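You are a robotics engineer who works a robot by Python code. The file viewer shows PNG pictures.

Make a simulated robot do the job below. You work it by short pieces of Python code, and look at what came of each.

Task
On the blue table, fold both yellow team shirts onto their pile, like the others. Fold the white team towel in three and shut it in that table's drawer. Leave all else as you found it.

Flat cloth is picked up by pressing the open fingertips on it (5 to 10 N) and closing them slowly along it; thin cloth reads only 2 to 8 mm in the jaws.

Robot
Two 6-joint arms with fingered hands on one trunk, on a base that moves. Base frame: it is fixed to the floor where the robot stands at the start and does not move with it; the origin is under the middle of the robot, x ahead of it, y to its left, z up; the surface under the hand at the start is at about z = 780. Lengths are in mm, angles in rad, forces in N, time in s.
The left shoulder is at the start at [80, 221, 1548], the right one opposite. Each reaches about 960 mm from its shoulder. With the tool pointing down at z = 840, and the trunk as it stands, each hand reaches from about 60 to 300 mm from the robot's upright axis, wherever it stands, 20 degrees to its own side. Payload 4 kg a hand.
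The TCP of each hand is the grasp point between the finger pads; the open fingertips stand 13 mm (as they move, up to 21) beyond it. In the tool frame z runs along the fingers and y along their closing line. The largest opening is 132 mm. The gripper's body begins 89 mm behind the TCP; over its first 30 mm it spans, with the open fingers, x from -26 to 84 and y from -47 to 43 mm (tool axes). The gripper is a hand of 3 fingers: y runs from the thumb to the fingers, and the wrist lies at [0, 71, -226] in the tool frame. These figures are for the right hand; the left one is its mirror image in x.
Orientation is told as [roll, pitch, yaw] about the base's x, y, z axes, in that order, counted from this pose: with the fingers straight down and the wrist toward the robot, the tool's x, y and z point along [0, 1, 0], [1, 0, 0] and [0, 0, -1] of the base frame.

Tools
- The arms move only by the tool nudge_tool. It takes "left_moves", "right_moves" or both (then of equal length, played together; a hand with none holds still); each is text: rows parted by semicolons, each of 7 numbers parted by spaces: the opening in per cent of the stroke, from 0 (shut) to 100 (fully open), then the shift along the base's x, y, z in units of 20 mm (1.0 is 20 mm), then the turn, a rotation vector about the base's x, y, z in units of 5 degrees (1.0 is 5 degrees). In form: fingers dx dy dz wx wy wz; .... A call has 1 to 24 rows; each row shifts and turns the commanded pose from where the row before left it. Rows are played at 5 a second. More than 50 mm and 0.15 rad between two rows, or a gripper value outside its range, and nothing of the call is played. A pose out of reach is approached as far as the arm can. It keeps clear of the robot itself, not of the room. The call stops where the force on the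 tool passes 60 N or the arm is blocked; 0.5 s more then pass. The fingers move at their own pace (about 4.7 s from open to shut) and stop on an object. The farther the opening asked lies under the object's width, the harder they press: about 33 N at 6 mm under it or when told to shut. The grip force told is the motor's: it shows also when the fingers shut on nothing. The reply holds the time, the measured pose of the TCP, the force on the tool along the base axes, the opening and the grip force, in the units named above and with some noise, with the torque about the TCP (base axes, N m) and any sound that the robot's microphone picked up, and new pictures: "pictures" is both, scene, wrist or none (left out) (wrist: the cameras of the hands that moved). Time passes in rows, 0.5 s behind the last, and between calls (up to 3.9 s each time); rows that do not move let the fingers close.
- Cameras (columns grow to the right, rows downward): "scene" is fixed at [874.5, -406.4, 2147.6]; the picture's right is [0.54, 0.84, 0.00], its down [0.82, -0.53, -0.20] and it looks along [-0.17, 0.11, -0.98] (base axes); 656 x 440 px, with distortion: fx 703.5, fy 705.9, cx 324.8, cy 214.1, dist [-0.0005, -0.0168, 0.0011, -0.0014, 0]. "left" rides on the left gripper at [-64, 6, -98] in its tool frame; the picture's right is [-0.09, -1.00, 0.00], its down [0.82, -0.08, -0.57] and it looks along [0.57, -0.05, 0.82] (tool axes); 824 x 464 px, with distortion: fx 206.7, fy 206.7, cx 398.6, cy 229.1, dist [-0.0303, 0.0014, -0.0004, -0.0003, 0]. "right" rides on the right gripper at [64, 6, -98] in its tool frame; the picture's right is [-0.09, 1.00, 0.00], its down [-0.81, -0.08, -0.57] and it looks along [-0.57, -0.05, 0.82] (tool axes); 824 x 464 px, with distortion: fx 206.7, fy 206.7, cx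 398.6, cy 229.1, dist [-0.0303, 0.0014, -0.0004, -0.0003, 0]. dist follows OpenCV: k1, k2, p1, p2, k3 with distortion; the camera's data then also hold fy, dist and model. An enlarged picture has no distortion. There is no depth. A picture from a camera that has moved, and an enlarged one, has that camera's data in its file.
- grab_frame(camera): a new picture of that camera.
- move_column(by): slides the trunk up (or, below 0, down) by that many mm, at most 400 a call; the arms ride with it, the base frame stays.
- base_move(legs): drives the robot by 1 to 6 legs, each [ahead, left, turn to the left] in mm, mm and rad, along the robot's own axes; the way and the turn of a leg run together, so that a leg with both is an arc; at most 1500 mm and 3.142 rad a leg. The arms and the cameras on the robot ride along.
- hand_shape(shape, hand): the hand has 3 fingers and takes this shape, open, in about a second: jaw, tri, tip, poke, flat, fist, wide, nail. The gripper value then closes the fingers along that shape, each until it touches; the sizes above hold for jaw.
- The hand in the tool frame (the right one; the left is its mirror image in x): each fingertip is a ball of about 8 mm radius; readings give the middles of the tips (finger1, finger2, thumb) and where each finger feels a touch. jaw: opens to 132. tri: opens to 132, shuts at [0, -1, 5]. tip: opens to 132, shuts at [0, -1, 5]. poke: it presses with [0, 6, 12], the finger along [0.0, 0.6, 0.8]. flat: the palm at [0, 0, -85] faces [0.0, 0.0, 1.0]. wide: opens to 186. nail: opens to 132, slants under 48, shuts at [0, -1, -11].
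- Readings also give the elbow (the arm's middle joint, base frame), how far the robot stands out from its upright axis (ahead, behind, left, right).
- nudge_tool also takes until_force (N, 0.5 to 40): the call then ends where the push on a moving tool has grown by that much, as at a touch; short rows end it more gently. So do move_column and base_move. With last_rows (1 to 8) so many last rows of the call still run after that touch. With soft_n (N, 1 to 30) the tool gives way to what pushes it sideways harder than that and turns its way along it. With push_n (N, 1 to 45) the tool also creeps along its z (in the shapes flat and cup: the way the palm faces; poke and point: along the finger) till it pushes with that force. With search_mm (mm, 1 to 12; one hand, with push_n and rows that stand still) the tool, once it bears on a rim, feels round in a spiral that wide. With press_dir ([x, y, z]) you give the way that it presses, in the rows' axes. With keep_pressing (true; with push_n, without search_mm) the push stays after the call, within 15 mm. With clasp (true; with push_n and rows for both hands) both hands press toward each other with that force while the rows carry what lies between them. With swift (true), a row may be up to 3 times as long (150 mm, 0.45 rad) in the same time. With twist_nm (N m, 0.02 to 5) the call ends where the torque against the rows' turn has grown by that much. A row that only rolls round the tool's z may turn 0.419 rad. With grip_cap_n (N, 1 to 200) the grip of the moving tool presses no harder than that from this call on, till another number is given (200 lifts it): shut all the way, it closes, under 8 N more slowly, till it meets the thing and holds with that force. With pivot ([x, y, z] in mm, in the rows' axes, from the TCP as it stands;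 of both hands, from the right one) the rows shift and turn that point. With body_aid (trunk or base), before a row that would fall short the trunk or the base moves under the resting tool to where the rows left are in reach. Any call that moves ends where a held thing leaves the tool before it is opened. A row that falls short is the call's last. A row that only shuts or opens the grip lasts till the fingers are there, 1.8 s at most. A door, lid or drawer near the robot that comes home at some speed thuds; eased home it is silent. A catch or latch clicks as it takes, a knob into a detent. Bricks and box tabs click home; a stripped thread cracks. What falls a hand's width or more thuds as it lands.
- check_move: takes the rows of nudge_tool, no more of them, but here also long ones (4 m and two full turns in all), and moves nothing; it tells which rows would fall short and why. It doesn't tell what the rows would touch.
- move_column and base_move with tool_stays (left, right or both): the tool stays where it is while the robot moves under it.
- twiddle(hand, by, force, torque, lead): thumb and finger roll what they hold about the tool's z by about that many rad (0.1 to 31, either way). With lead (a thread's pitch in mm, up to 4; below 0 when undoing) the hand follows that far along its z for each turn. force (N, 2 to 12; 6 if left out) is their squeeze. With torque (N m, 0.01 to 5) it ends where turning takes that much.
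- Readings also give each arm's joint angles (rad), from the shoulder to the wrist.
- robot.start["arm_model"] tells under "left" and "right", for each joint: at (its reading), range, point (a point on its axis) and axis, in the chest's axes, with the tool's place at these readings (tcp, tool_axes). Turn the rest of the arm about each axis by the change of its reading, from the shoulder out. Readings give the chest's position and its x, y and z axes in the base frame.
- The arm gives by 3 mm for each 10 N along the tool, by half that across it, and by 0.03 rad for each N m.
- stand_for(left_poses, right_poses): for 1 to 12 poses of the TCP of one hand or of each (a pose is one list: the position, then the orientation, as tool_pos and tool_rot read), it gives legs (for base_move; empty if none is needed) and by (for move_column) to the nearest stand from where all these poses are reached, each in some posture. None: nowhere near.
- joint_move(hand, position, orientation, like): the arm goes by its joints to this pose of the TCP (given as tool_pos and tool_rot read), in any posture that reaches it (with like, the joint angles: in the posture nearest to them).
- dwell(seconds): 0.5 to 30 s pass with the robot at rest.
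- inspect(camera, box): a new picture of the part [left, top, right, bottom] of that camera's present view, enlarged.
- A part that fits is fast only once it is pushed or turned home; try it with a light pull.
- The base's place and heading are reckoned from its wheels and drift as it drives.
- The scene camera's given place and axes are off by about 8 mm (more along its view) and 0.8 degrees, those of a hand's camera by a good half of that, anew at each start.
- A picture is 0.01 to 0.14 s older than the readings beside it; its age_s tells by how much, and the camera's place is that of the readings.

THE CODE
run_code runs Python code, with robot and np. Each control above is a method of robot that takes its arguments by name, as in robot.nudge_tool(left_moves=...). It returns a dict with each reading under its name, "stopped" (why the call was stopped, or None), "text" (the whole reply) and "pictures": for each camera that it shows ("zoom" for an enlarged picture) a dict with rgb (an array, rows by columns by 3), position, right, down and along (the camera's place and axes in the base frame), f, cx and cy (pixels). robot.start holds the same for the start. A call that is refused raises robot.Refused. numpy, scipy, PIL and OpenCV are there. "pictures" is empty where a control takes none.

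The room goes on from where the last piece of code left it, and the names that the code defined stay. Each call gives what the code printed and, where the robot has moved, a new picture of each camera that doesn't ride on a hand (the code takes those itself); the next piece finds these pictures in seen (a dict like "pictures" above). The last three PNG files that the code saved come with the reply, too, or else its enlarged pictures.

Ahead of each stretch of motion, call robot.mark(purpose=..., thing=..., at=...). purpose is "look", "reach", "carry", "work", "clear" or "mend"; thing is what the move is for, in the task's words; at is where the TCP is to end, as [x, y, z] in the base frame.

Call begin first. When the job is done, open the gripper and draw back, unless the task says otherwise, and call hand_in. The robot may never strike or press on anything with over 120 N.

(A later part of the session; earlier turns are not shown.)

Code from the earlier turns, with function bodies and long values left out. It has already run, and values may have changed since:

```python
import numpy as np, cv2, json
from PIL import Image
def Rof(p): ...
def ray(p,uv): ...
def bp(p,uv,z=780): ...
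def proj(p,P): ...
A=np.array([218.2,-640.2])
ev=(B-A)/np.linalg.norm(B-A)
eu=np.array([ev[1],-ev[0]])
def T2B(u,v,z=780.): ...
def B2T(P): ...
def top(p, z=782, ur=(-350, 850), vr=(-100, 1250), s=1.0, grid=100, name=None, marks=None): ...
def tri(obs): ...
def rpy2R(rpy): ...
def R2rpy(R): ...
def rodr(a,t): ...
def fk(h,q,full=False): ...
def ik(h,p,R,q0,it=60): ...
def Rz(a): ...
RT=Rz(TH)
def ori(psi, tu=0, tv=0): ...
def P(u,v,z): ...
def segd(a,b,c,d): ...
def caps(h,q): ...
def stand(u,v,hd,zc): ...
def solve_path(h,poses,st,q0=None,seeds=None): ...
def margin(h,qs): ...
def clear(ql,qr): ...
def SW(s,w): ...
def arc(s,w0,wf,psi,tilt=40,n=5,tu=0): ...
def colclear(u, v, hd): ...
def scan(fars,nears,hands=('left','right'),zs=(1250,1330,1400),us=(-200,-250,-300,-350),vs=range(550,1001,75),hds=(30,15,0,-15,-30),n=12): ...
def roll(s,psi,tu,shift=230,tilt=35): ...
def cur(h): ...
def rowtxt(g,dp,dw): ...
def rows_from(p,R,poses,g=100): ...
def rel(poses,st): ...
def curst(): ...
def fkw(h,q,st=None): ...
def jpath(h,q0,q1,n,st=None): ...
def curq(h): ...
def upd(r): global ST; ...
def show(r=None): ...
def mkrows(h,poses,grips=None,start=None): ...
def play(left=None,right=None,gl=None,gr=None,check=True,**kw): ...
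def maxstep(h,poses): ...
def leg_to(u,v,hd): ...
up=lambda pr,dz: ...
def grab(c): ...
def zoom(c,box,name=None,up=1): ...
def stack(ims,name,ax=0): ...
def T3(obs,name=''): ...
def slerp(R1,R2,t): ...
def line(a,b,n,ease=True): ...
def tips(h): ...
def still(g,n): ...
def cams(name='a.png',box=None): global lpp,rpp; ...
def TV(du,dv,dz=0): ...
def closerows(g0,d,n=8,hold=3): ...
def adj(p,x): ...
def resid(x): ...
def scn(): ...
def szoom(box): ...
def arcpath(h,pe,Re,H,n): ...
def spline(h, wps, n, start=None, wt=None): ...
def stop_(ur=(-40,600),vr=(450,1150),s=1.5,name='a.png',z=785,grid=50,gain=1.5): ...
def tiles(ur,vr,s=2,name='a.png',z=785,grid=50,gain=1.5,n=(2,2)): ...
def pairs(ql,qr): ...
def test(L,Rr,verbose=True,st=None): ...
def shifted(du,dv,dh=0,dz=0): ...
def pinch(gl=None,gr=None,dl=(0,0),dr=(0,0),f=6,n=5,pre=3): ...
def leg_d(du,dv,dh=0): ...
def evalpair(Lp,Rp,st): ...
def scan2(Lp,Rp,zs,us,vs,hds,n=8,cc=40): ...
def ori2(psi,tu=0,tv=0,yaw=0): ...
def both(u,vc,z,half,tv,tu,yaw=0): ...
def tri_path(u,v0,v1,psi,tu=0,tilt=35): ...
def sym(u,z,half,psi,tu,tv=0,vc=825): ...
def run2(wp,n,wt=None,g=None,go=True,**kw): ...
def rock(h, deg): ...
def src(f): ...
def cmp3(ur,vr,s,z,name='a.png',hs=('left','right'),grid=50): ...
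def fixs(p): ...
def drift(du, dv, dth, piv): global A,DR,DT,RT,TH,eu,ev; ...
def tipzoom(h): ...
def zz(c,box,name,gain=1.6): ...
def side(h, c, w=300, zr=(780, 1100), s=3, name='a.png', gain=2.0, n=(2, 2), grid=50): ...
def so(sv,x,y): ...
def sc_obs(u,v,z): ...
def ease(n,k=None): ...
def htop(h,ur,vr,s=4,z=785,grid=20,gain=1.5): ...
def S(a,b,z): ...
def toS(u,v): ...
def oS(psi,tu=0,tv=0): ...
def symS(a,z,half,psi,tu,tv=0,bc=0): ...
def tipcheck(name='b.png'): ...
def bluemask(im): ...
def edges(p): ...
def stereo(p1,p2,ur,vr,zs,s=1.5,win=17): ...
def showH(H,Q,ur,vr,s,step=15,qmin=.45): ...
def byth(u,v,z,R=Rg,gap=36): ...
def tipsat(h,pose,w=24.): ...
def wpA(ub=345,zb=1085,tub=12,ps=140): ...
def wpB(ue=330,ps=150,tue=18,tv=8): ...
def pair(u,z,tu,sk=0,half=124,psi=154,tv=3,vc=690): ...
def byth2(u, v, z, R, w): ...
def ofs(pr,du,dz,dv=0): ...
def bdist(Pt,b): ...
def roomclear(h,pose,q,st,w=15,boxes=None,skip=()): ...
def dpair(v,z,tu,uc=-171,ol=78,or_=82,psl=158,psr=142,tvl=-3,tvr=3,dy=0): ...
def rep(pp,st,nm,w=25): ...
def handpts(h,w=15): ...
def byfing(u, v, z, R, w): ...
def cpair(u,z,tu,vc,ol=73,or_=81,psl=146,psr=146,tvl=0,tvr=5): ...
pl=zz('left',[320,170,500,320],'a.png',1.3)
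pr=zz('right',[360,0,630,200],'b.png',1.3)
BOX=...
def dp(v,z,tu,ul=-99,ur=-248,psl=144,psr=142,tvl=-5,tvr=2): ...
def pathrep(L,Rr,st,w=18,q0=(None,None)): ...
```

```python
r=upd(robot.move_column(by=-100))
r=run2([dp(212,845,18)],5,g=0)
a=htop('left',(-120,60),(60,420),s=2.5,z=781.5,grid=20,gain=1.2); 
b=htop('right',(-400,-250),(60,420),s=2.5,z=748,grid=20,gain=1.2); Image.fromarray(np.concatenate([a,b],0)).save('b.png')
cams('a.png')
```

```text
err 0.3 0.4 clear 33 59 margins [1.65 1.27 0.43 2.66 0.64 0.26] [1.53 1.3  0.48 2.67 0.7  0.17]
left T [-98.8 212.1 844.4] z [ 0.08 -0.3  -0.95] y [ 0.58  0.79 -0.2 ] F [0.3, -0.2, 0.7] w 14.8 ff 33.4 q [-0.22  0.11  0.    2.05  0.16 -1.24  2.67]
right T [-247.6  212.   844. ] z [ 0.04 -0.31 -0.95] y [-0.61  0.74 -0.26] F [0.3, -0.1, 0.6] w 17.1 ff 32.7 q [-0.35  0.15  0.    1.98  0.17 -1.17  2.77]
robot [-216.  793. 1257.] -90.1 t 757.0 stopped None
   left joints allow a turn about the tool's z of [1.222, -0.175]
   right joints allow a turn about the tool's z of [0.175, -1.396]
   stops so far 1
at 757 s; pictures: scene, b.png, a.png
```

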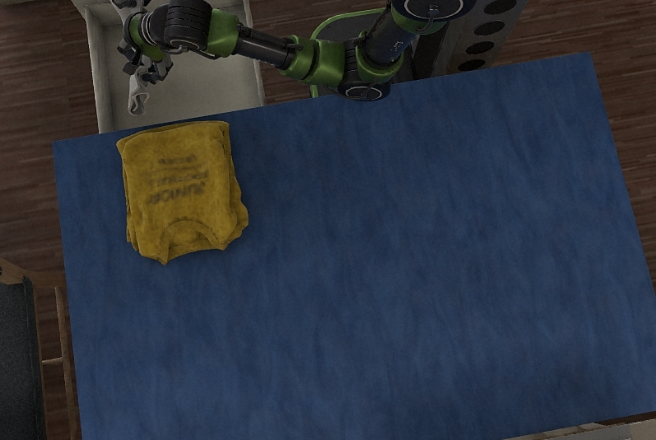

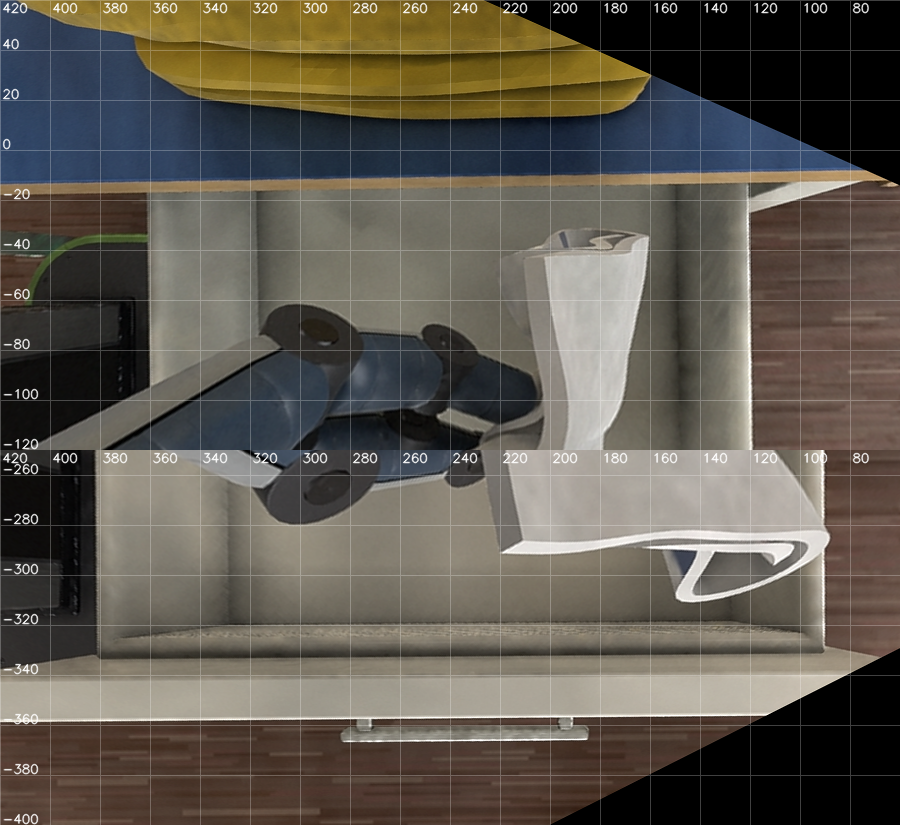

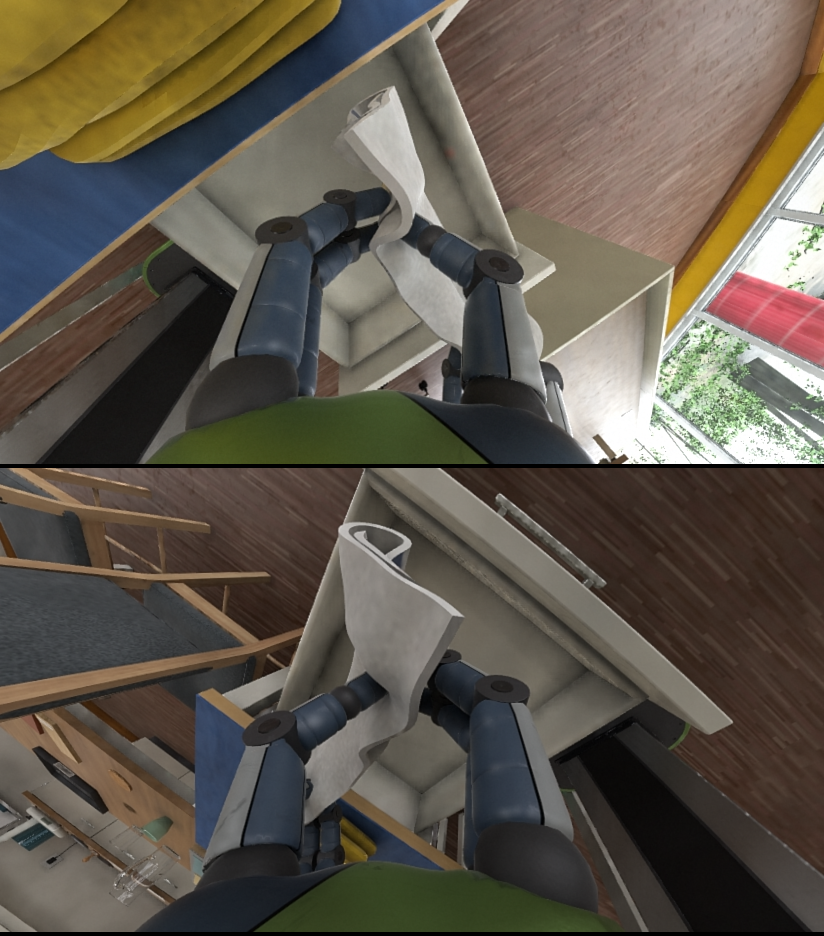

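```python
pl=zz('left',[310,280,400,380],'a.png',1.5)
pr=zz('right',[520,150,660,250],'b.png',1.8)
```

```text
at 757 s; pictures: a.png, b.png
```

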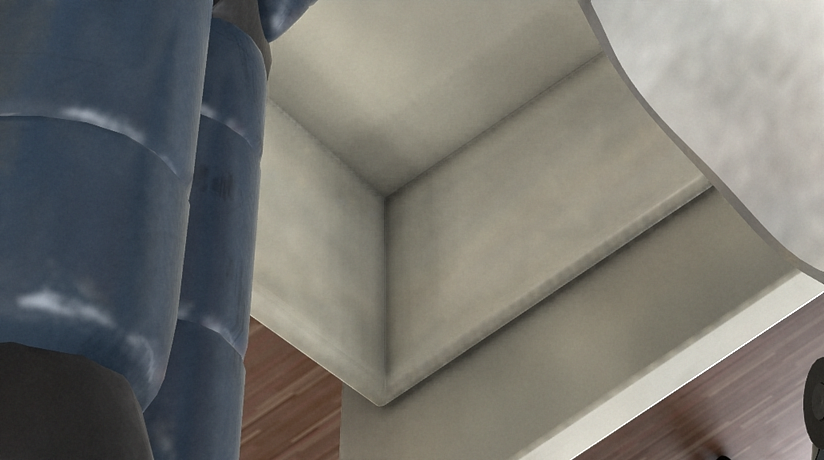

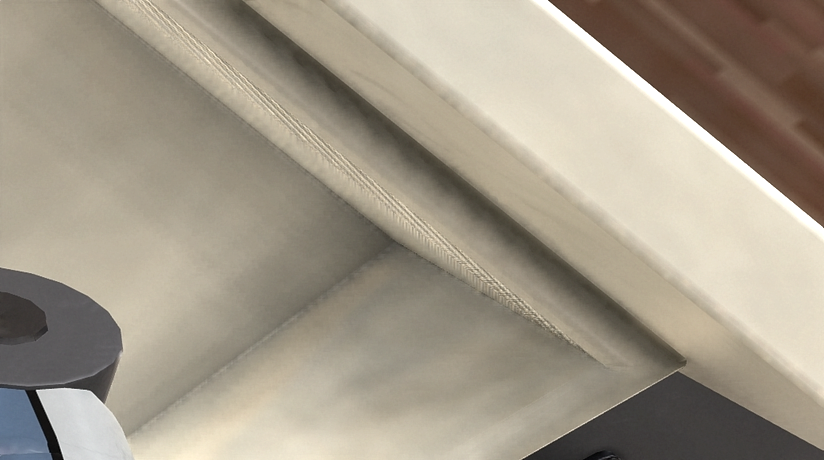

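```python
T3([(pl,(386,196)),(pr,(398,241))],'floor corner near')
T3([(pl,(382,406)),(pr,(687,363))],'wall top outer near')
```

```text
floor corner near [-330.9  416.6  607.9] [1.2 1.2]
wall top outer near [-340.4  425.8  698.8] [1.1 1.1]
at 757 s; pictures: none, as the robot has not moved
```

```python
BOX['floor']=(-339,100,68,425,595,608)
wp=[dp(226,770,18),dp(231,700,19),dp(257,670,23),dp(285,643,27)]
L=spline('left',[w[0] for w in wp],18);Rr=spline('right',[w[1] for w in wp],18)
pathrep(L,Rr,curst())
r=run2(wp,18,g=0)
cams('a.png',[200,20,620,340])
ps=zz('scene',[85,0,265,135],'c.png',1.7)
```

```text
left err 0.3 marg [1.57 0.92 0.54 2.68 0.79 0.34] j6max -0.42 {'table': 16, 'pile': 33, 'wallL': 24, 'floor': 13}
right err 0.3 marg [1.42 0.98 0.6  2.65 0.86 0.24] j6max -0.38 {'wallL': 23, 'front': 28, 'panel': 9, 'floor': 13}
mutual [33. 40.]
err 0.3 0.3 clear 33 40 margins [1.57 0.92 0.54 2.68 0.79 0.34] [1.42 0.98 0.6  2.65 0.86 0.24]
left T [-98.8 285.1 643.4] z [ 0.09 -0.46 -0.88] y [ 0.58  0.74 -0.33] F [0.4, -0.7, 0.6] w 13.7 ff 32.9 q [-0.3  -0.24  0.    1.74  0.13 -0.42  2.61]
right T [-248.2  285.6  643.1] z [ 0.03 -0.45 -0.89] y [-0.62  0.69 -0.37] F [0.8, -0.5, 0.3] w 16.9 ff 33.1 q [-0.46 -0.18  0.    1.68  0.08 -0.38  2.76]
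robot [-216.  793. 1257.] -90.1 t 761.5 stopped None
   left joints allow a turn about the tool's z of [5.934, 0.0]
   right joints allow a turn about the tool's z of [0.0, 0.0]
   stops so far 1
at 761 s; pictures: scene, a.png, c.png
```

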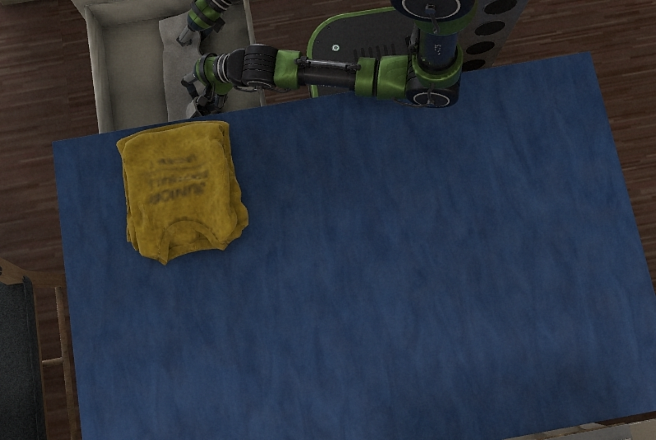

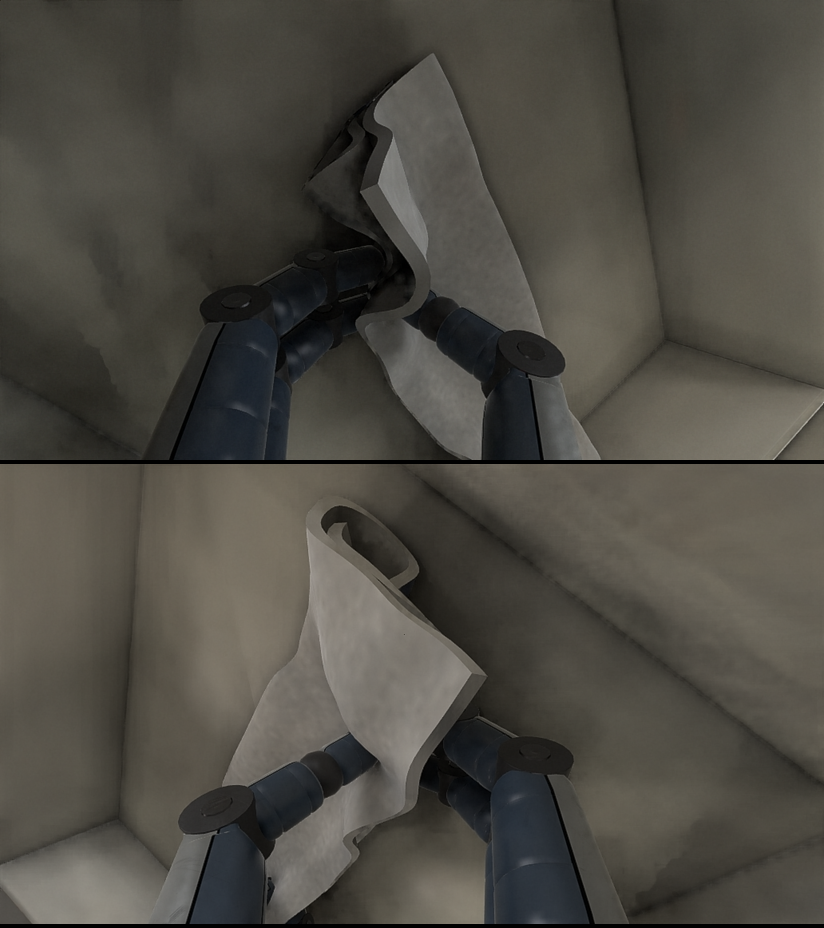

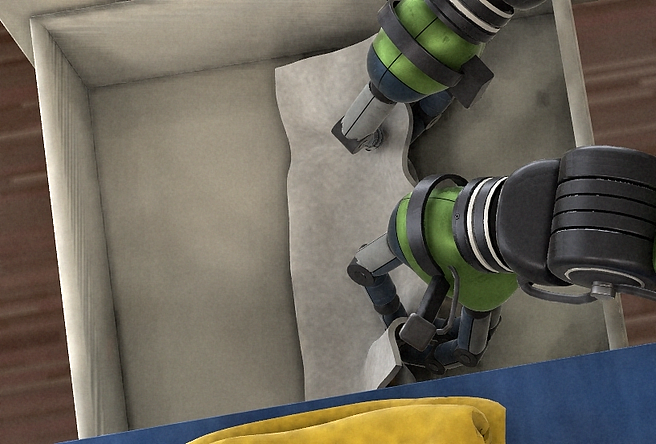

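```python
l0,r0=cur('left'),cur('right')
robot.mark(purpose='clear',thing='white team towel',at=[float(x) for x in dp(305,720,15)[0][0]])
L=[ofs(l0,0,-1,2),ofs(l0,0,-2,4),ofs(l0,0,-2,6),ofs(l0,0,-2,7)]; Rr=[ofs(r0,0,-1,2),ofs(r0,0,-2,4),ofs(r0,0,-2,6),ofs(r0,0,-2,7)]
wp=[dp(309,682,23),dp(305,725,15)]
L+=spline('left',[w[0] for w in wp],8,start=L[-1]);Rr+=spline('right',[w[1] for w in wp],8,start=Rr[-1])
pathrep(L,Rr,curst(),w=33)
g=[16,21,25,25]+[25]*8
r=play(L,Rr,g,g); show(r)
cams('a.png',[200,20,620,340])
ps=zz('scene',[85,0,265,135],'c.png',1.7)
```

```text
left err 0.2 marg [1.56 0.88 0.56 2.73 1.06 0.31] j6max -0.41 {'table': 15, 'pile': 39, 'wallL': 18, 'floor': 9}
right err 0.2 marg [1.4  0.94 0.62 2.73 1.12 0.18] j6max -0.37 {'wallL': 18, 'front': 26, 'panel': 10, 'floor': 8}
mutual [33. 40.]
left T [-99.2 305.4 725. ] z [ 0.09 -0.26 -0.96] y [ 0.59  0.79 -0.16] F [0.4, 0.4, 0.2] w 32.8 ff 0.1 q [-0.28 -0.2   0.    2.02  0.13 -0.95  2.69]
right T [-248.4  305.1  724.6] z [ 0.04 -0.27 -0.96] y [-0.61  0.76 -0.23] F [0.3, 0.1, -0.3] w 32.4 ff 0.0 q [-0.43 -0.14  0.    1.96  0.12 -0.88  2.83]
robot [-216.  793. 1257.] -90.1 t 764.4 stopped None
   left joints allow a turn about the tool's z of [1.571, -0.175]
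   right joints allow a turn about the tool's z of [0.0, -1.745]
   stops so far 1
at 764 s; pictures: scene, a.png, c.png
```

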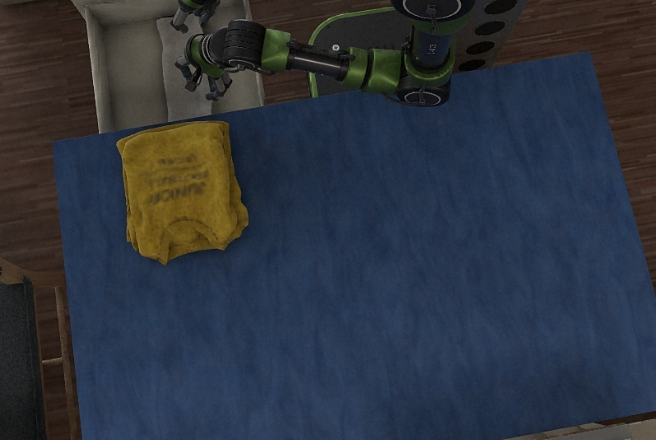

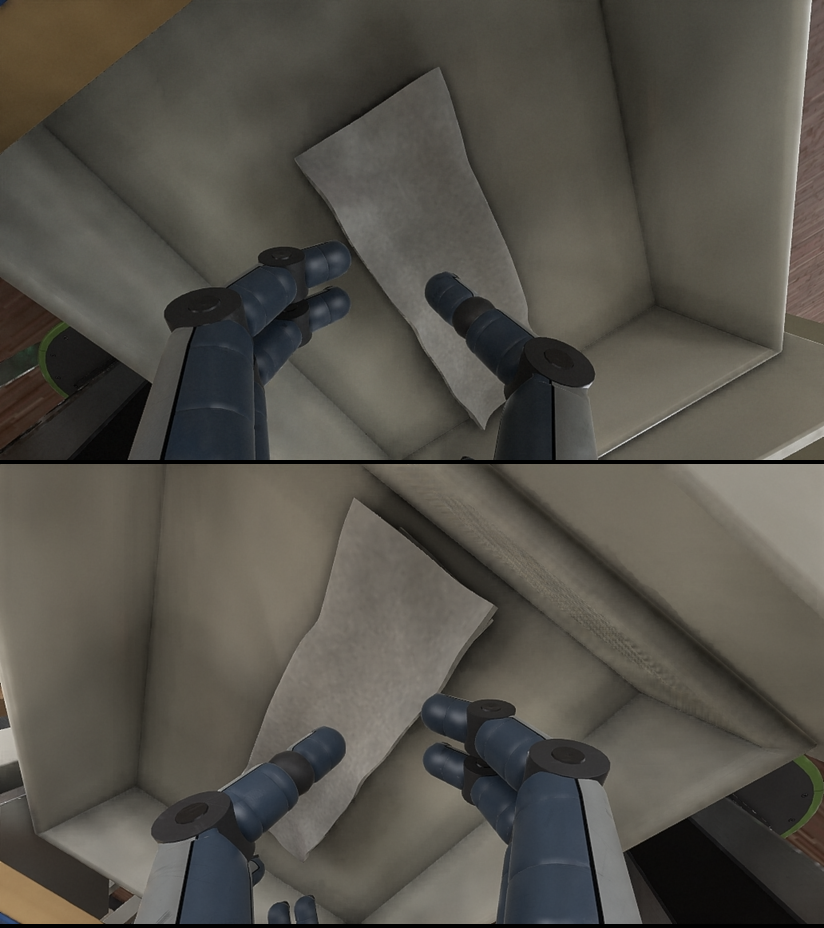

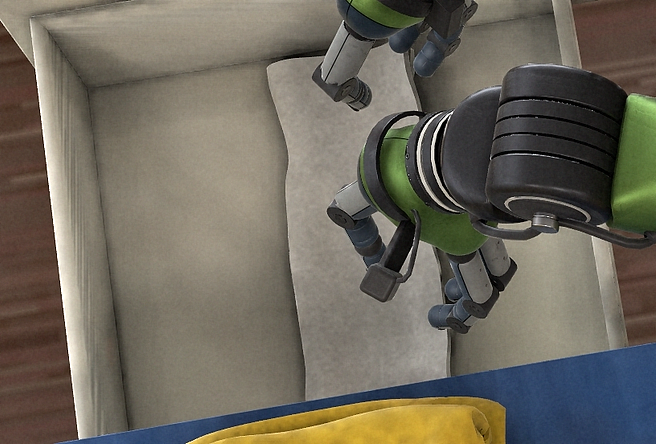

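```python
a=htop('left',(-175,10),(160,360),s=3,z=622,grid=20,gain=2.2); b=htop('right',(-340,-175),(160,360),s=3,z=622,grid=20,gain=1.8)
Image.fromarray(np.concatenate([a,b],0)).save('a.png')
pr=zz('right',[350,30,490,160],'b.png',2.0)
pl=zz('left',[300,50,480,200],'c.png',2.4)
```

```text
at 764 s; pictures: a.png, b.png, c.png
```

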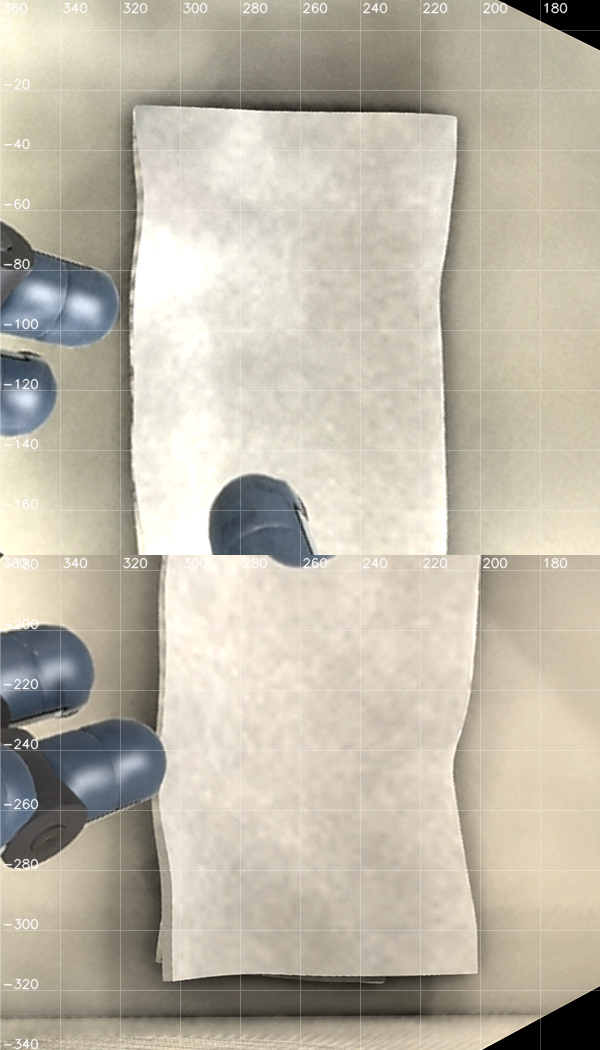

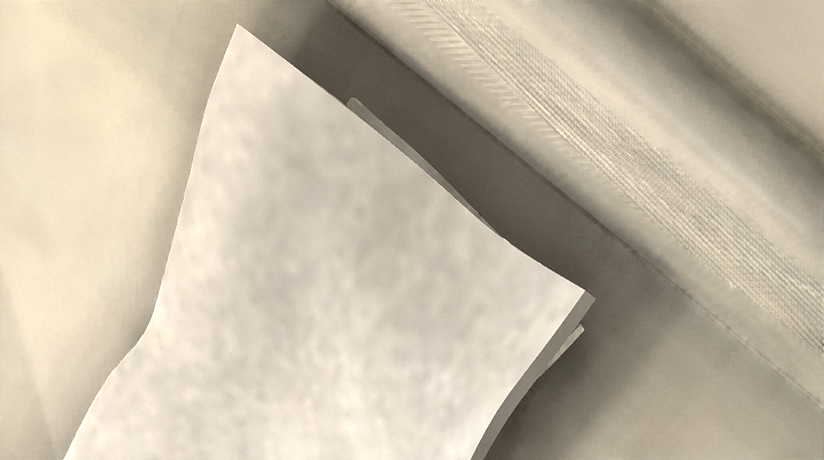

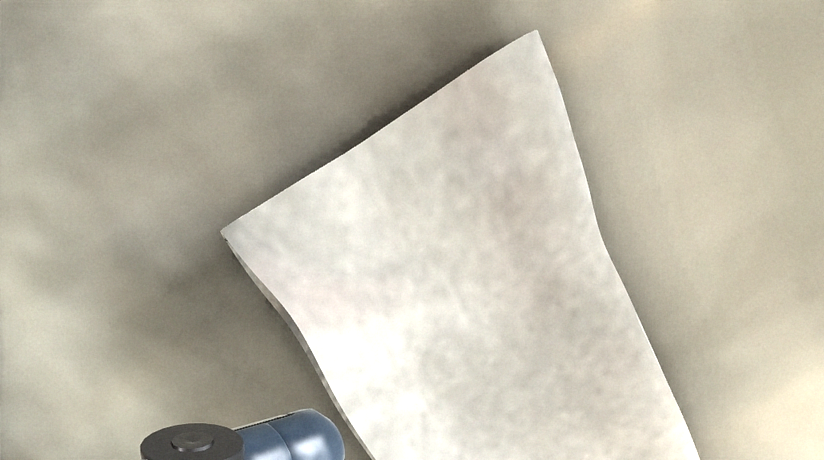

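```python
pl3=zz('left',[410,250,510,330],'a.png',2.4)
pr3=zz('right',[290,210,400,310],'b.png',2.0)
ps=zz('scene',[150,0,220,50],'c.png',2.0)
```

```text
at 764 s; pictures: a.png, b.png, c.png
```

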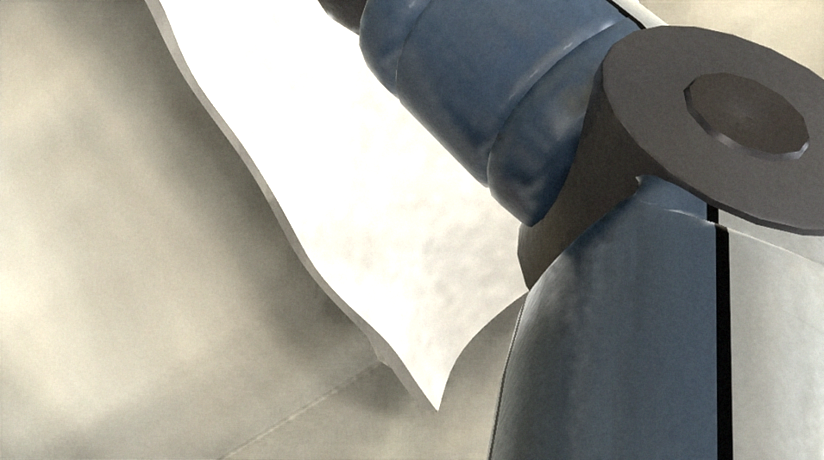

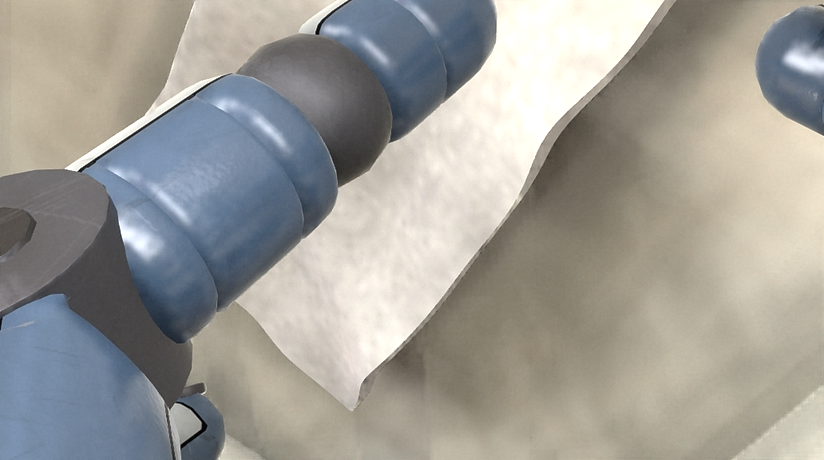

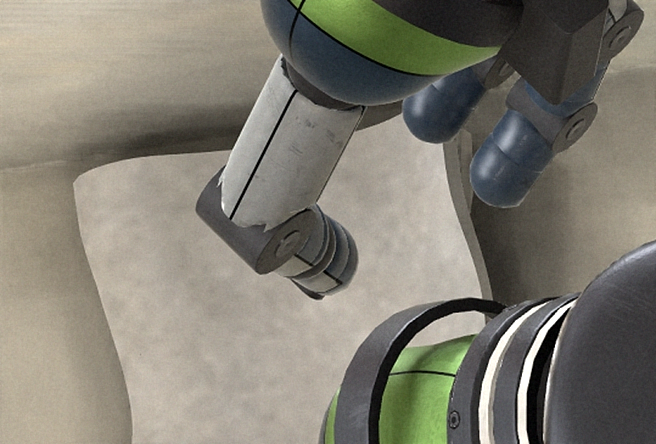

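```python
T3([(pl3,(439,410)),(pr,(585,290))],'front flap corner')
T3([(pr3,(352,408)),(pl,(222,233))],'back flap corner')
T3([(ps,(76,178)),(pr,(237,24))],'front fold2 corner')
```

```text
front flap corner [-315.9  305.8  640.1] [3.6 3.6]
back flap corner [-28.3 308.6 639.7] [5.3 5.3]
front fold2 corner [-311.4  211.3  633.7] [4.7 4.7]
at 764 s; pictures: none, as the robot has not moved
```

```python
def zbox(h,ur,vr,z=622):
    p=grab(h); cs=np.array([T2B(u,v,z) for u in np.linspace(*ur,3) for v in np.linspace(*vr,3)]); uv=proj(p,cs)
    return zoom(h,[max(0,uv[:,0].min()),max(0,uv[:,1].min()),min(824,uv[:,0].max()),min(464,uv[:,1].max())])
ur=(-345,0);vr=(180,340)
ZL=zbox('left',ur,vr);ZR=zbox('right',ur,vr)
best=None
for dv in (4,6,8,10,12):
    ZR2=dict(ZR); ZR2['position']=np.array(ZR['position'],float)+TV(0,dv,0)
    H,Q=stereo(ZL,ZR2,ur,vr,list(range(600,650,2)),s=1.5,win=21)
    m=Q[60:450,50:190].mean(); print(dv,round(float(m),2))
    if best is None or m>best[0]: best=(m,H,Q)
showH(best[1],best[2],ur,vr,1.5,step=15,qmin=.5)
stack([np.clip(np.concatenate([top(p,z=622,ur=ur,vr=vr,s=2.5,grid=0) for p in (ZL,ZR)],1)*2.0,0,255).astype(np.uint8)],'a.png')
```

```text
4 0.12
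6 0.17
8 0.24
10 0.33
12 0.34
      335  320  305  290  275  260  245  230  215  200  185
  -5  614    .    .    .    .    .    .    .    .    .    .
 -20    .    .  638  636    .    .    .    .    .    .    .
 -35  624  624  638    .    .    .    .    .    .    .    .
 -50  636  644  642    .    .    .    .    .    .    .    .
 -65    .  648  648    .    .    .    .    .    .  612  608
 -80    .  648  648    .    .    .    .    .  622  620  612
 -95    .  600  600    .    .    .    .    .  626  626  614
-110  604  602  602    .    .    .    .    .  628  628  616
-125  604  606  608    .    .    .    .  638  628  626  610
-140  608  610  614    .    .    .    .  632  626  626  614
-155  618  620  624  628  628    .    .  630  624  624  614
-170  648    .  638  634  638    .    .  630  620  620  600
-185  648  648  648  638    .    .    .  648  646  624  608
-200  628    .    .    .    .    .    .  646  640  632  608
-215  624  612  610    .    .    .    .    .  630  632    .
-230    .  600  600    .    .    .    .    .  626  626    .
-245    .    .  648    .    .    .    .    .    .    .    .
-260    .    .  634    .    .    .    .    .    .    .  600
-275  612  618  622    .    .    .    .    .    .    .    .
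-290  610  614  618    .    .    .    .    .    .    .    .
-305  600  600    .    .    .    .    .    .    .    .    .
-320  608    .    .    .    .    .    .    .    .    .    .
-335    .    .    .    .    .    .    .    .    .    .    .
at 764 s; pictures: a.png
```

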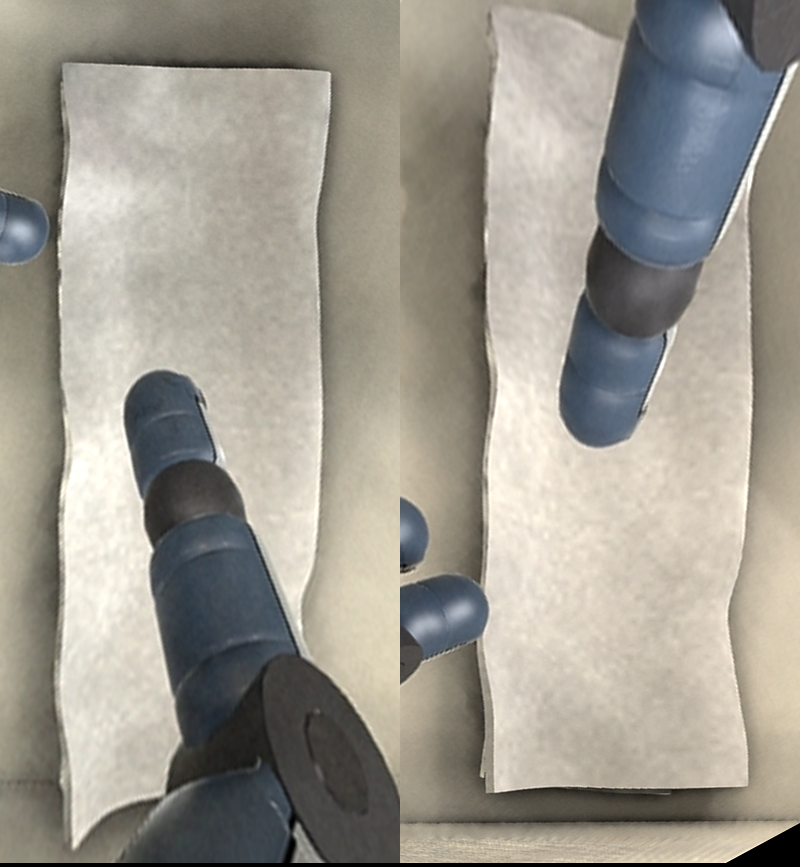

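```python
cams('a.png')
p=grab('right')
def front(h,u0,vr,zr,s=2,gain=1.5):
    p=grab(h); V,Z=np.meshgrid(np.arange(vr[1],vr[0],-1/s),np.arange(zr[1],zr[0],-1/s))
    W=np.stack([A[0]+eu[0]*u0+ev[0]*V,A[1]+eu[1]*u0+ev[1]*V,Z],-1); uv=proj(p,W.reshape(-1,3))
    box=[max(0,uv[:,0].min()),max(0,uv[:,1].min()),min(824,uv[:,0].max()),min(464,uv[:,1].max())]
    p=zoom(h,box); uv=proj(p,W.reshape(-1,3)).reshape(V.shape+(2,)).astype(np.float32)
    im=cv2.remap(np.clip(p['rgb'].astype(float)*gain,0,255).astype(np.uint8),uv[...,0],uv[...,1],cv2.INTER_CUBIC)
    for z in range(int(np.ceil(zr[0]/50))*50,zr[1]+1,50): y=int((zr[1]-z)*s); cv2.line(im,(0,y),(25,y),(255,0,0),1); cv2.putText(im,str(z),(2,y-2),0,.42,(255,0,0),1)
    for v in range(int(np.ceil(vr[0]/50))*50,vr[1]+1,50): x=int((vr[1]-v)*s); cv2.line(im,(x,0),(x,20),(255,0,0),1); cv2.putText(im,str(v),(x+2,12),0,.42,(255,0,0),1)
    return im
Image.fromarray(front('right',0,(-30,560),(540,820))).save('b.png')
```

```text
at 764 s; pictures: a.png, b.png
```

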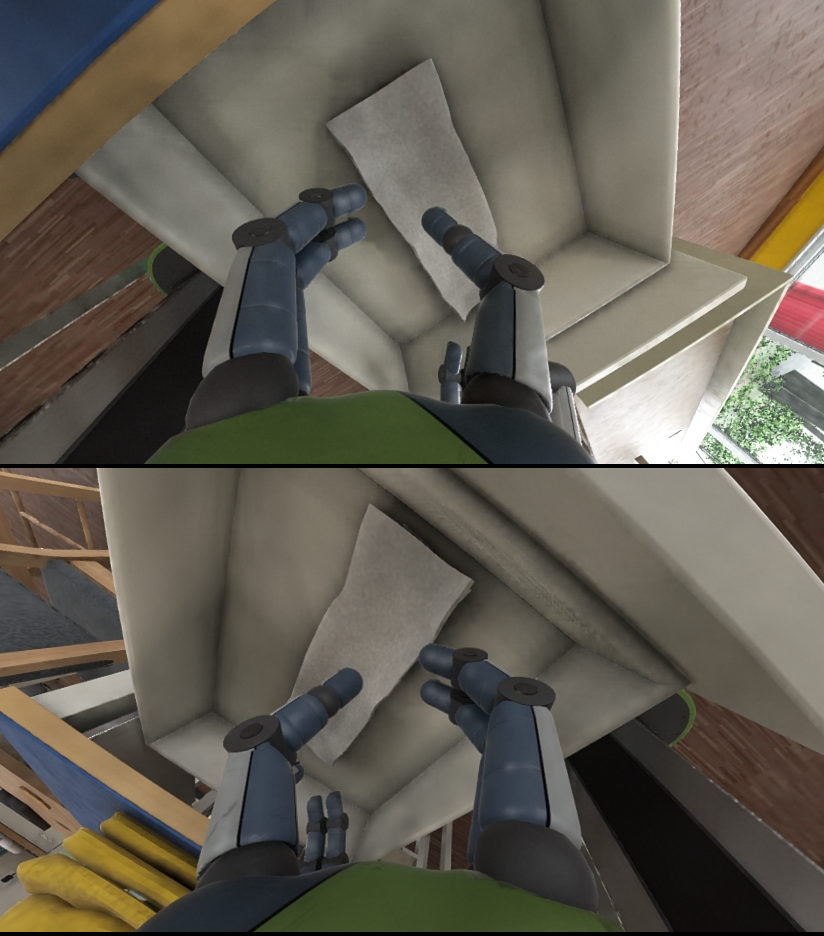

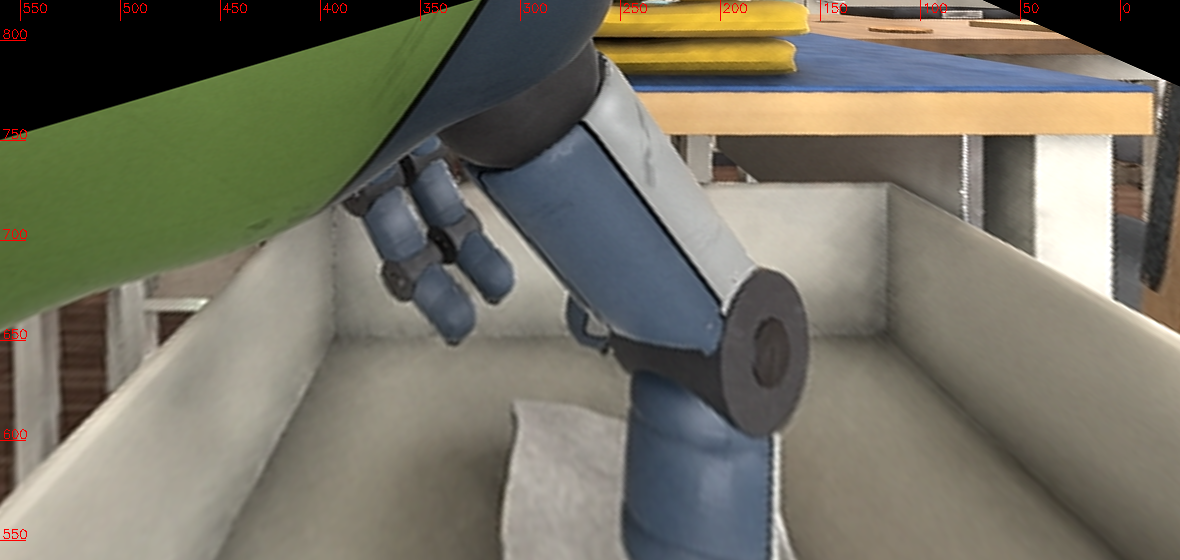

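```python
st=curst()
Lpark=(P(-45,340,935),ori2(135,18,0,-90))
qlp,_=solve_path('left',[Lpark],st,curq('left')); print(qlp.round(2),_)
def tipoff(R,w=4):
    hp=handpts('right',w); X=(hp[:,:3]@(RT.T@R).T); e=X[:,0]+hp[:,3]; i=e.argmax(); return e[i],i,X[i]
res=[]
for al in (50,60,70):
  for be in (0,15,30):
    for psi in (-130,-110,-90,-70):
        R=ori2(psi,0,al,-90-be); off,i,X=tipoff(R)
        path=[(P(u-off,360-X[1],685-X[2]),R) for u in np.linspace(-385,15,9)]
        q,e=solve_path('right',path,st)
        if e>1.5: continue
        d,db=clear(np.tile(qlp[0],(9,1)),q)
        rc=roomclear('right',path[-1],q[-1],st,4,boxes={'table':(-11,710,0,1110,750,782)})
        res.append((al,be,psi,round(off),i,round(d),round(db),margin('right',q).round(2),q[:,5].max().round(2),rc['table'],q[0].round(2)))
for x in res: print(*x)
```

```text
[[-0.01 -0.03  0.    2.53  0.47 -1.65  2.53]] 0.0042580174999804
50 0 -130 16 22 105 32 [1.23 0.98 1.   1.2  0.37 1.04] -0.5 6 [ 0.52 -0.05  0.    1.44  1.44 -1.64  1.91]
50 0 -110 18 22 106 35 [1.29 1.06 1.11 1.1  0.16 1.37] -0.78 2 [ 0.51  0.03  0.    1.32  1.48 -1.84  1.6 ]
50 15 -130 16 16 97 19 [1.14 0.9  0.9  1.04 0.63 1.03] -0.15 10 [ 0.52 -0.15  0.    1.57  1.48 -1.38  1.96]
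50 15 -110 16 22 109 20 [1.16 0.91 0.97 0.88 0.37 1.37] -0.42 4 [ 0.56 -0.12  0.    1.49  1.53 -1.63  1.63]
50 15 -90 18 22 109 31 [1.23 0.98 1.04 1.01 0.17 1.65] -0.7 0 [ 0.54 -0.04  0.    1.39  1.51 -1.84  1.34]
50 30 -90 17 22 114 6 [1.08 0.84 0.92 0.6  0.39 1.65] -0.34 -3 [ 0.57 -0.2   0.    1.55  1.56 -1.62  1.35]
50 30 -70 18 22 113 19 [1.15 0.9  0.96 1.02 0.19 1.91] -0.58 -7 [ 0.56 -0.13  0.    1.49  1.49 -1.81  1.09]
60 0 -130 16 22 123 33 [1.26 1.02 1.16 0.76 0.3  1.13] -0.63 18 [ 0.55  0.01  0.    1.26  1.57 -1.7   1.86]
60 0 -110 17 22 125 38 [1.31 1.1  1.06 0.8  0.1  1.45] -0.92 14 [ 0.54  0.1   0.    1.11  1.6  -1.91  1.54]
60 15 -130 16 16 116 22 [1.16 0.92 1.04 0.23 0.55 1.12] -0.36 15 [ 0.56 -0.11  0.    1.41  1.65 -1.46  1.89]
60 15 -110 15 22 128 26 [1.18 0.94 1.13 0.44 0.29 1.45] -0.62 15 [ 0.59 -0.07  0.    1.31  1.67 -1.71  1.56]
60 15 -90 17 22 128 33 [1.25 1.01 1.13 0.69 0.09 1.75] -0.86 11 [ 0.57  0.01  0.    1.2   1.63 -1.92  1.26]
60 30 -90 16 22 133 13 [1.09 0.87 1.08 0.21 0.3  1.76] -0.58 7 [ 0.61 -0.15  0.    1.38  1.71 -1.71  1.24]
60 30 -70 17 22 132 23 [1.16 0.93 1.11 0.64 0.11 2.04] -0.73 4 [ 0.6  -0.09  0.    1.32  1.61 -1.89  0.96]
70 0 -130 15 22 143 34 [1.27 1.07 0.98 0.46 0.23 1.19] -0.84 26 [ 0.57  0.08  0.    1.04  1.7  -1.78  1.81]
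70 0 -110 15 22 145 43 [1.32 1.17 0.81 0.56 0.02 1.53] -1.13 21 [ 0.55  0.19  0.    0.85  1.7  -1.99  1.46]
70 15 -130 17 16 136 26 [1.17 0.97 1.1  0.02 0.46 1.18] -0.63 20 [ 0.59 -0.05  0.    1.22  1.8  -1.55  1.82]
70 15 -110 15 16 130 31 [1.22 1.02 1.03 0.27 0.24 1.48] -0.86 7 [ 0.58  0.02  0.    1.12  1.82 -1.77  1.52]
70 15 -90 15 22 148 33 [1.25 1.08 0.9  0.46 0.   1.85] -1.1 20 [ 0.58  0.09  0.    0.96  1.74 -2.01  1.15]
70 30 -130 20 16 140 4 [1.   0.83 1.1  1.63 0.67 0.13] 1.33 23 [ 0.6  -0.21  0.    1.37 -1.24  1.33 -1.39]
70 30 -90 15 16 130 22 [1.12 0.93 1.09 0.1  0.23 1.81] -0.83 0 [ 0.6  -0.09  0.    1.24  1.86 -1.78  1.2 ]
70 30 -70 16 22 152 26 [1.17 0.98 1.   0.4  0.02 2.17] -0.97 15 [ 0.61 -0.02  0.    1.11  1.72 -1.99  0.83]
at 764 s; pictures: none, as the robot has not moved
```

```python
RP=ori2(-130,0,60,-90); off,i,X=tipoff(RP); print(off,X)
def pushpose(u): return (P(u-off,360-X[1],660-X[2]),RP)
BOX['handle']=(-390,-357,175,310,675,697)
Lpark=(P(-70,325,920),ori2(135,18,0,-90))
L=spline('left',[(P(-99,308,840),ori2(142,15,3,-90)),Lpark],20)
Rr=spline('right',[(P(-262,315,795),ori2(-140,12,10,-90)),(P(-345,340,805),ori2(-136,7,30,-90)),(P(-400,355,755),ori2(-132,2,50,-90)),pushpose(-378)],20)
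pathrep(L,Rr,curst(),w=25); print(maxstep('right',Rr))
robot.mark(purpose='reach',thing='drawer',at=[float(x) for x in pushpose(-357)[0]])
gl=[25]*8+list(np.linspace(25,100,13)[1:]); gr=[25]*3+list(np.linspace(25,5,9)[1:])+[5]*9
print(len(gl),len(gr)); print(robot.check_move(left_moves='; '.join(mkrows('left',L,gl)),right_moves='; '.join(mkrows('right',Rr,gr)))['text'][:300])
```

```text
15.677346052292135 [ 7.68 -7.07  5.3 ]
left err 0.4 marg [1.59 0.97 0.1  2.46 0.44 0.31] j6max -0.97 {'table': 33, 'pile': 39}
right err 0.0 marg [1.33 0.98 0.41 1.29 0.32 0.2 ] j6max -0.91 {'wallL': 51, 'front': 35, 'panel': 17, 'floor': 58, 'handle': 19}
mutual [36. 32.]
(np.float64(23.12019175109846), np.float64(0.07633115444581963))
20 20
every row is in reach
left fingertips at the last pose, as now bent (base frame): [[302.0, -313.0, 912.0], [294.0, -290.0, 907.0], [251.0, -317.0, 922.0]]
right fingertips at the last pose, as now bent (base frame): [[-2.0, -122.0, 629.0], [12.0, -108.0, 643.0], [7.0, -152.0, 669.0]]
at 764 s; pictures: scene
```

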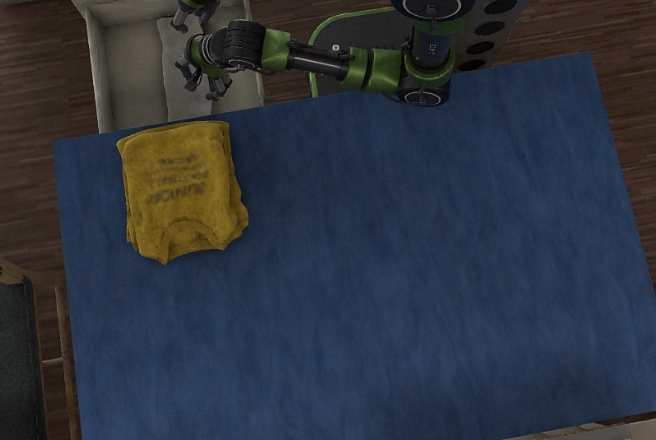

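```python
r=play(L,Rr,gl,gr); show(r)
cams('a.png')
ps=zz('scene',[85,0,275,140],'c.png',1.7)
```

```text
left T [-70.5 324.9 920.2] z [ 0.   -0.3  -0.95] y [ 0.71  0.67 -0.21] F [0.5, -0.6, -0.2] w 131.9 ff 0.0 q [-0.1  -0.03  0.    2.48  0.4  -1.58  2.56]
right T [-393.4  367.   656. ] z [ 0.86  0.   -0.5 ] y [-0.38  0.65 -0.66] F [0.5, -1.1, -2.7] w 7.7 ff 0.0 q [ 0.54  0.02  0.    1.18  1.57 -1.69  1.79]
robot [-216.  793. 1257.] -90.1 t 768.8 stopped None
   left joints allow a turn about the tool's z of [0.698, -0.349]
   right joints allow a turn about the tool's z of [1.047, -0.524]
   stops so far 1
at 769 s; pictures: scene, a.png, c.png
```

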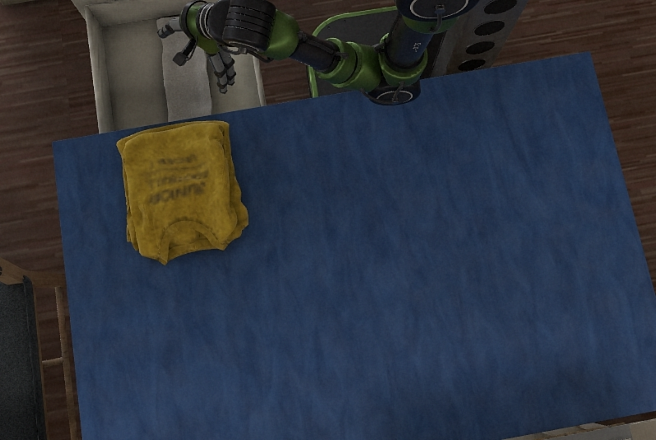

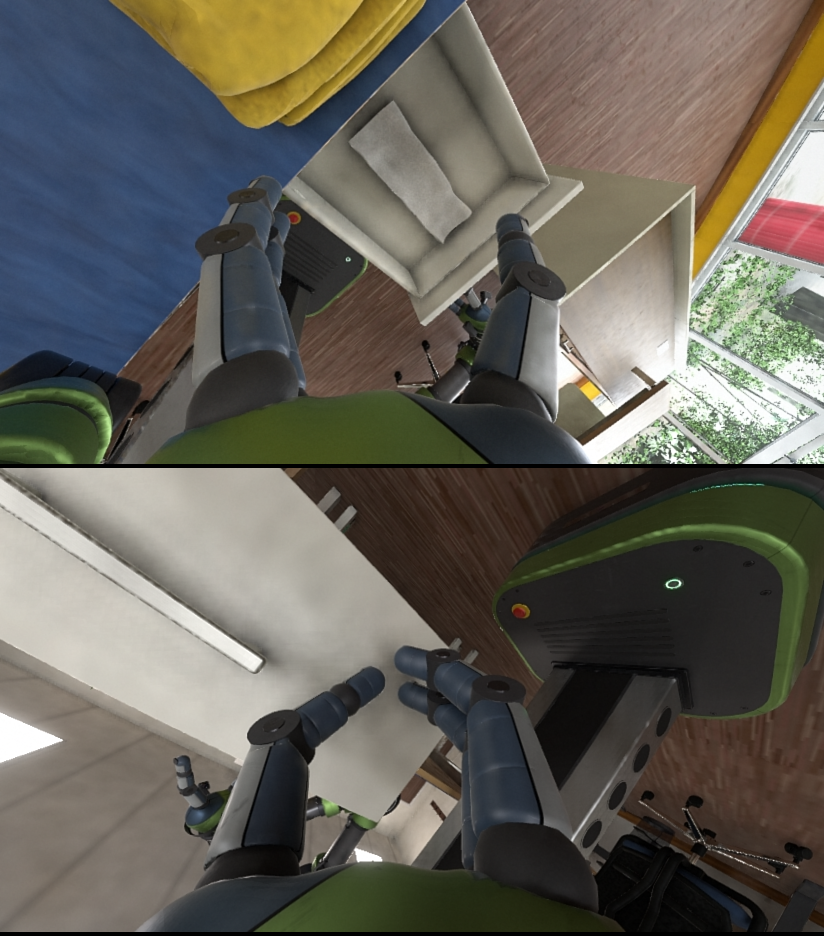

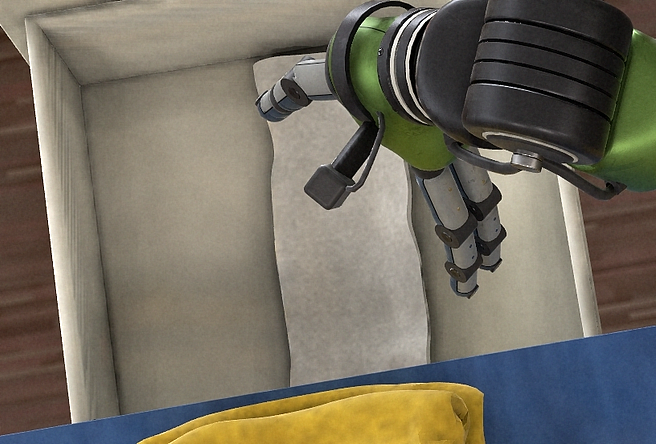

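```python
BOXO=dict(BOX); BOX={k:BOXO[k] for k in ('table','pile')}; BOX['table']=(-11,710,0,1110,750,782)
path=line(cur('right'),pushpose(15),20,ease=False); pathrep(None,path,curst(),w=8); print(test(None,path))
robot.mark(purpose='work',thing='drawer',at=[float(x) for x in pushpose(-5)[0]])
ts=np.linspace(0,1,25)[1:]; ss=0.25*ts+0.75*(1-np.cos(np.pi*ts))/2
a,b=cur('right'),pushpose(-60)
path=[(a[0]+(b[0]-a[0])*s_,slerp(a[1],b[1],s_)) for s_ in ss]
r=play(right=path,gr=5); show(r); print(r['text'][-400:])
cams('a.png')
```

```text
right err 0.0 marg [1.26 1.05 1.06 0.66 0.37 1.21] j6max -0.68 {'table': 34}
err 0 0.0 clear 133 33 margins [1.77 1.12 0.08 2.47 0.43 0.44] [1.26 1.05 1.06 0.66 0.37 1.21]
(0, np.float64(0.022840562254780247), np.float64(132.72177706294758), np.float64(32.93430948484976))
left T [-70.8 325.  920.3] z [ 0.   -0.3  -0.95] y [ 0.71  0.67 -0.21] F [0.4, -0.9, -0.1] w 131.9 ff 0.1 q [-0.1  -0.03  0.    2.48  0.4  -1.58  2.56]
right T [-79.7 368.4 653. ] z [ 0.87  0.01 -0.5 ] y [-0.38  0.64 -0.66] F [-7.5, 6.6, -2.6] w 7.7 ff 0.0 q [-0.42 -0.03  0.    1.23  2.02 -0.83  1.59]
robot [-216.  793. 1257.] -90.1 t 774.1 stopped None
   right_touch [None, None, [-5.6, -13.7, 15.5]]
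   right joints allow a turn about the tool's z of [0.524, -5.236]
   stops so far 1
.018, -0.829, 1.588]
right_elbow: [111.0, 176.0, 881.0]
right joints allow a turn about the tool's z of: [0.524, -5.236]
trunk travel left (down, up): [-509.0, 331.0]
robot x, y, heading: [344.3, 178.4, -2.014]
stands out: [540.0, 290.0, 300.0, 320.0]
chest position: [344.1, 178.4, 1256.9]
chest axes: [[-0.4267, -0.9044, -0.0012], [0.9044, -0.4267, 0.0008], [-0.0013, -0.0007, 1.0]]
stops so far: 1
at 774 s; pictures: scene, a.png
```

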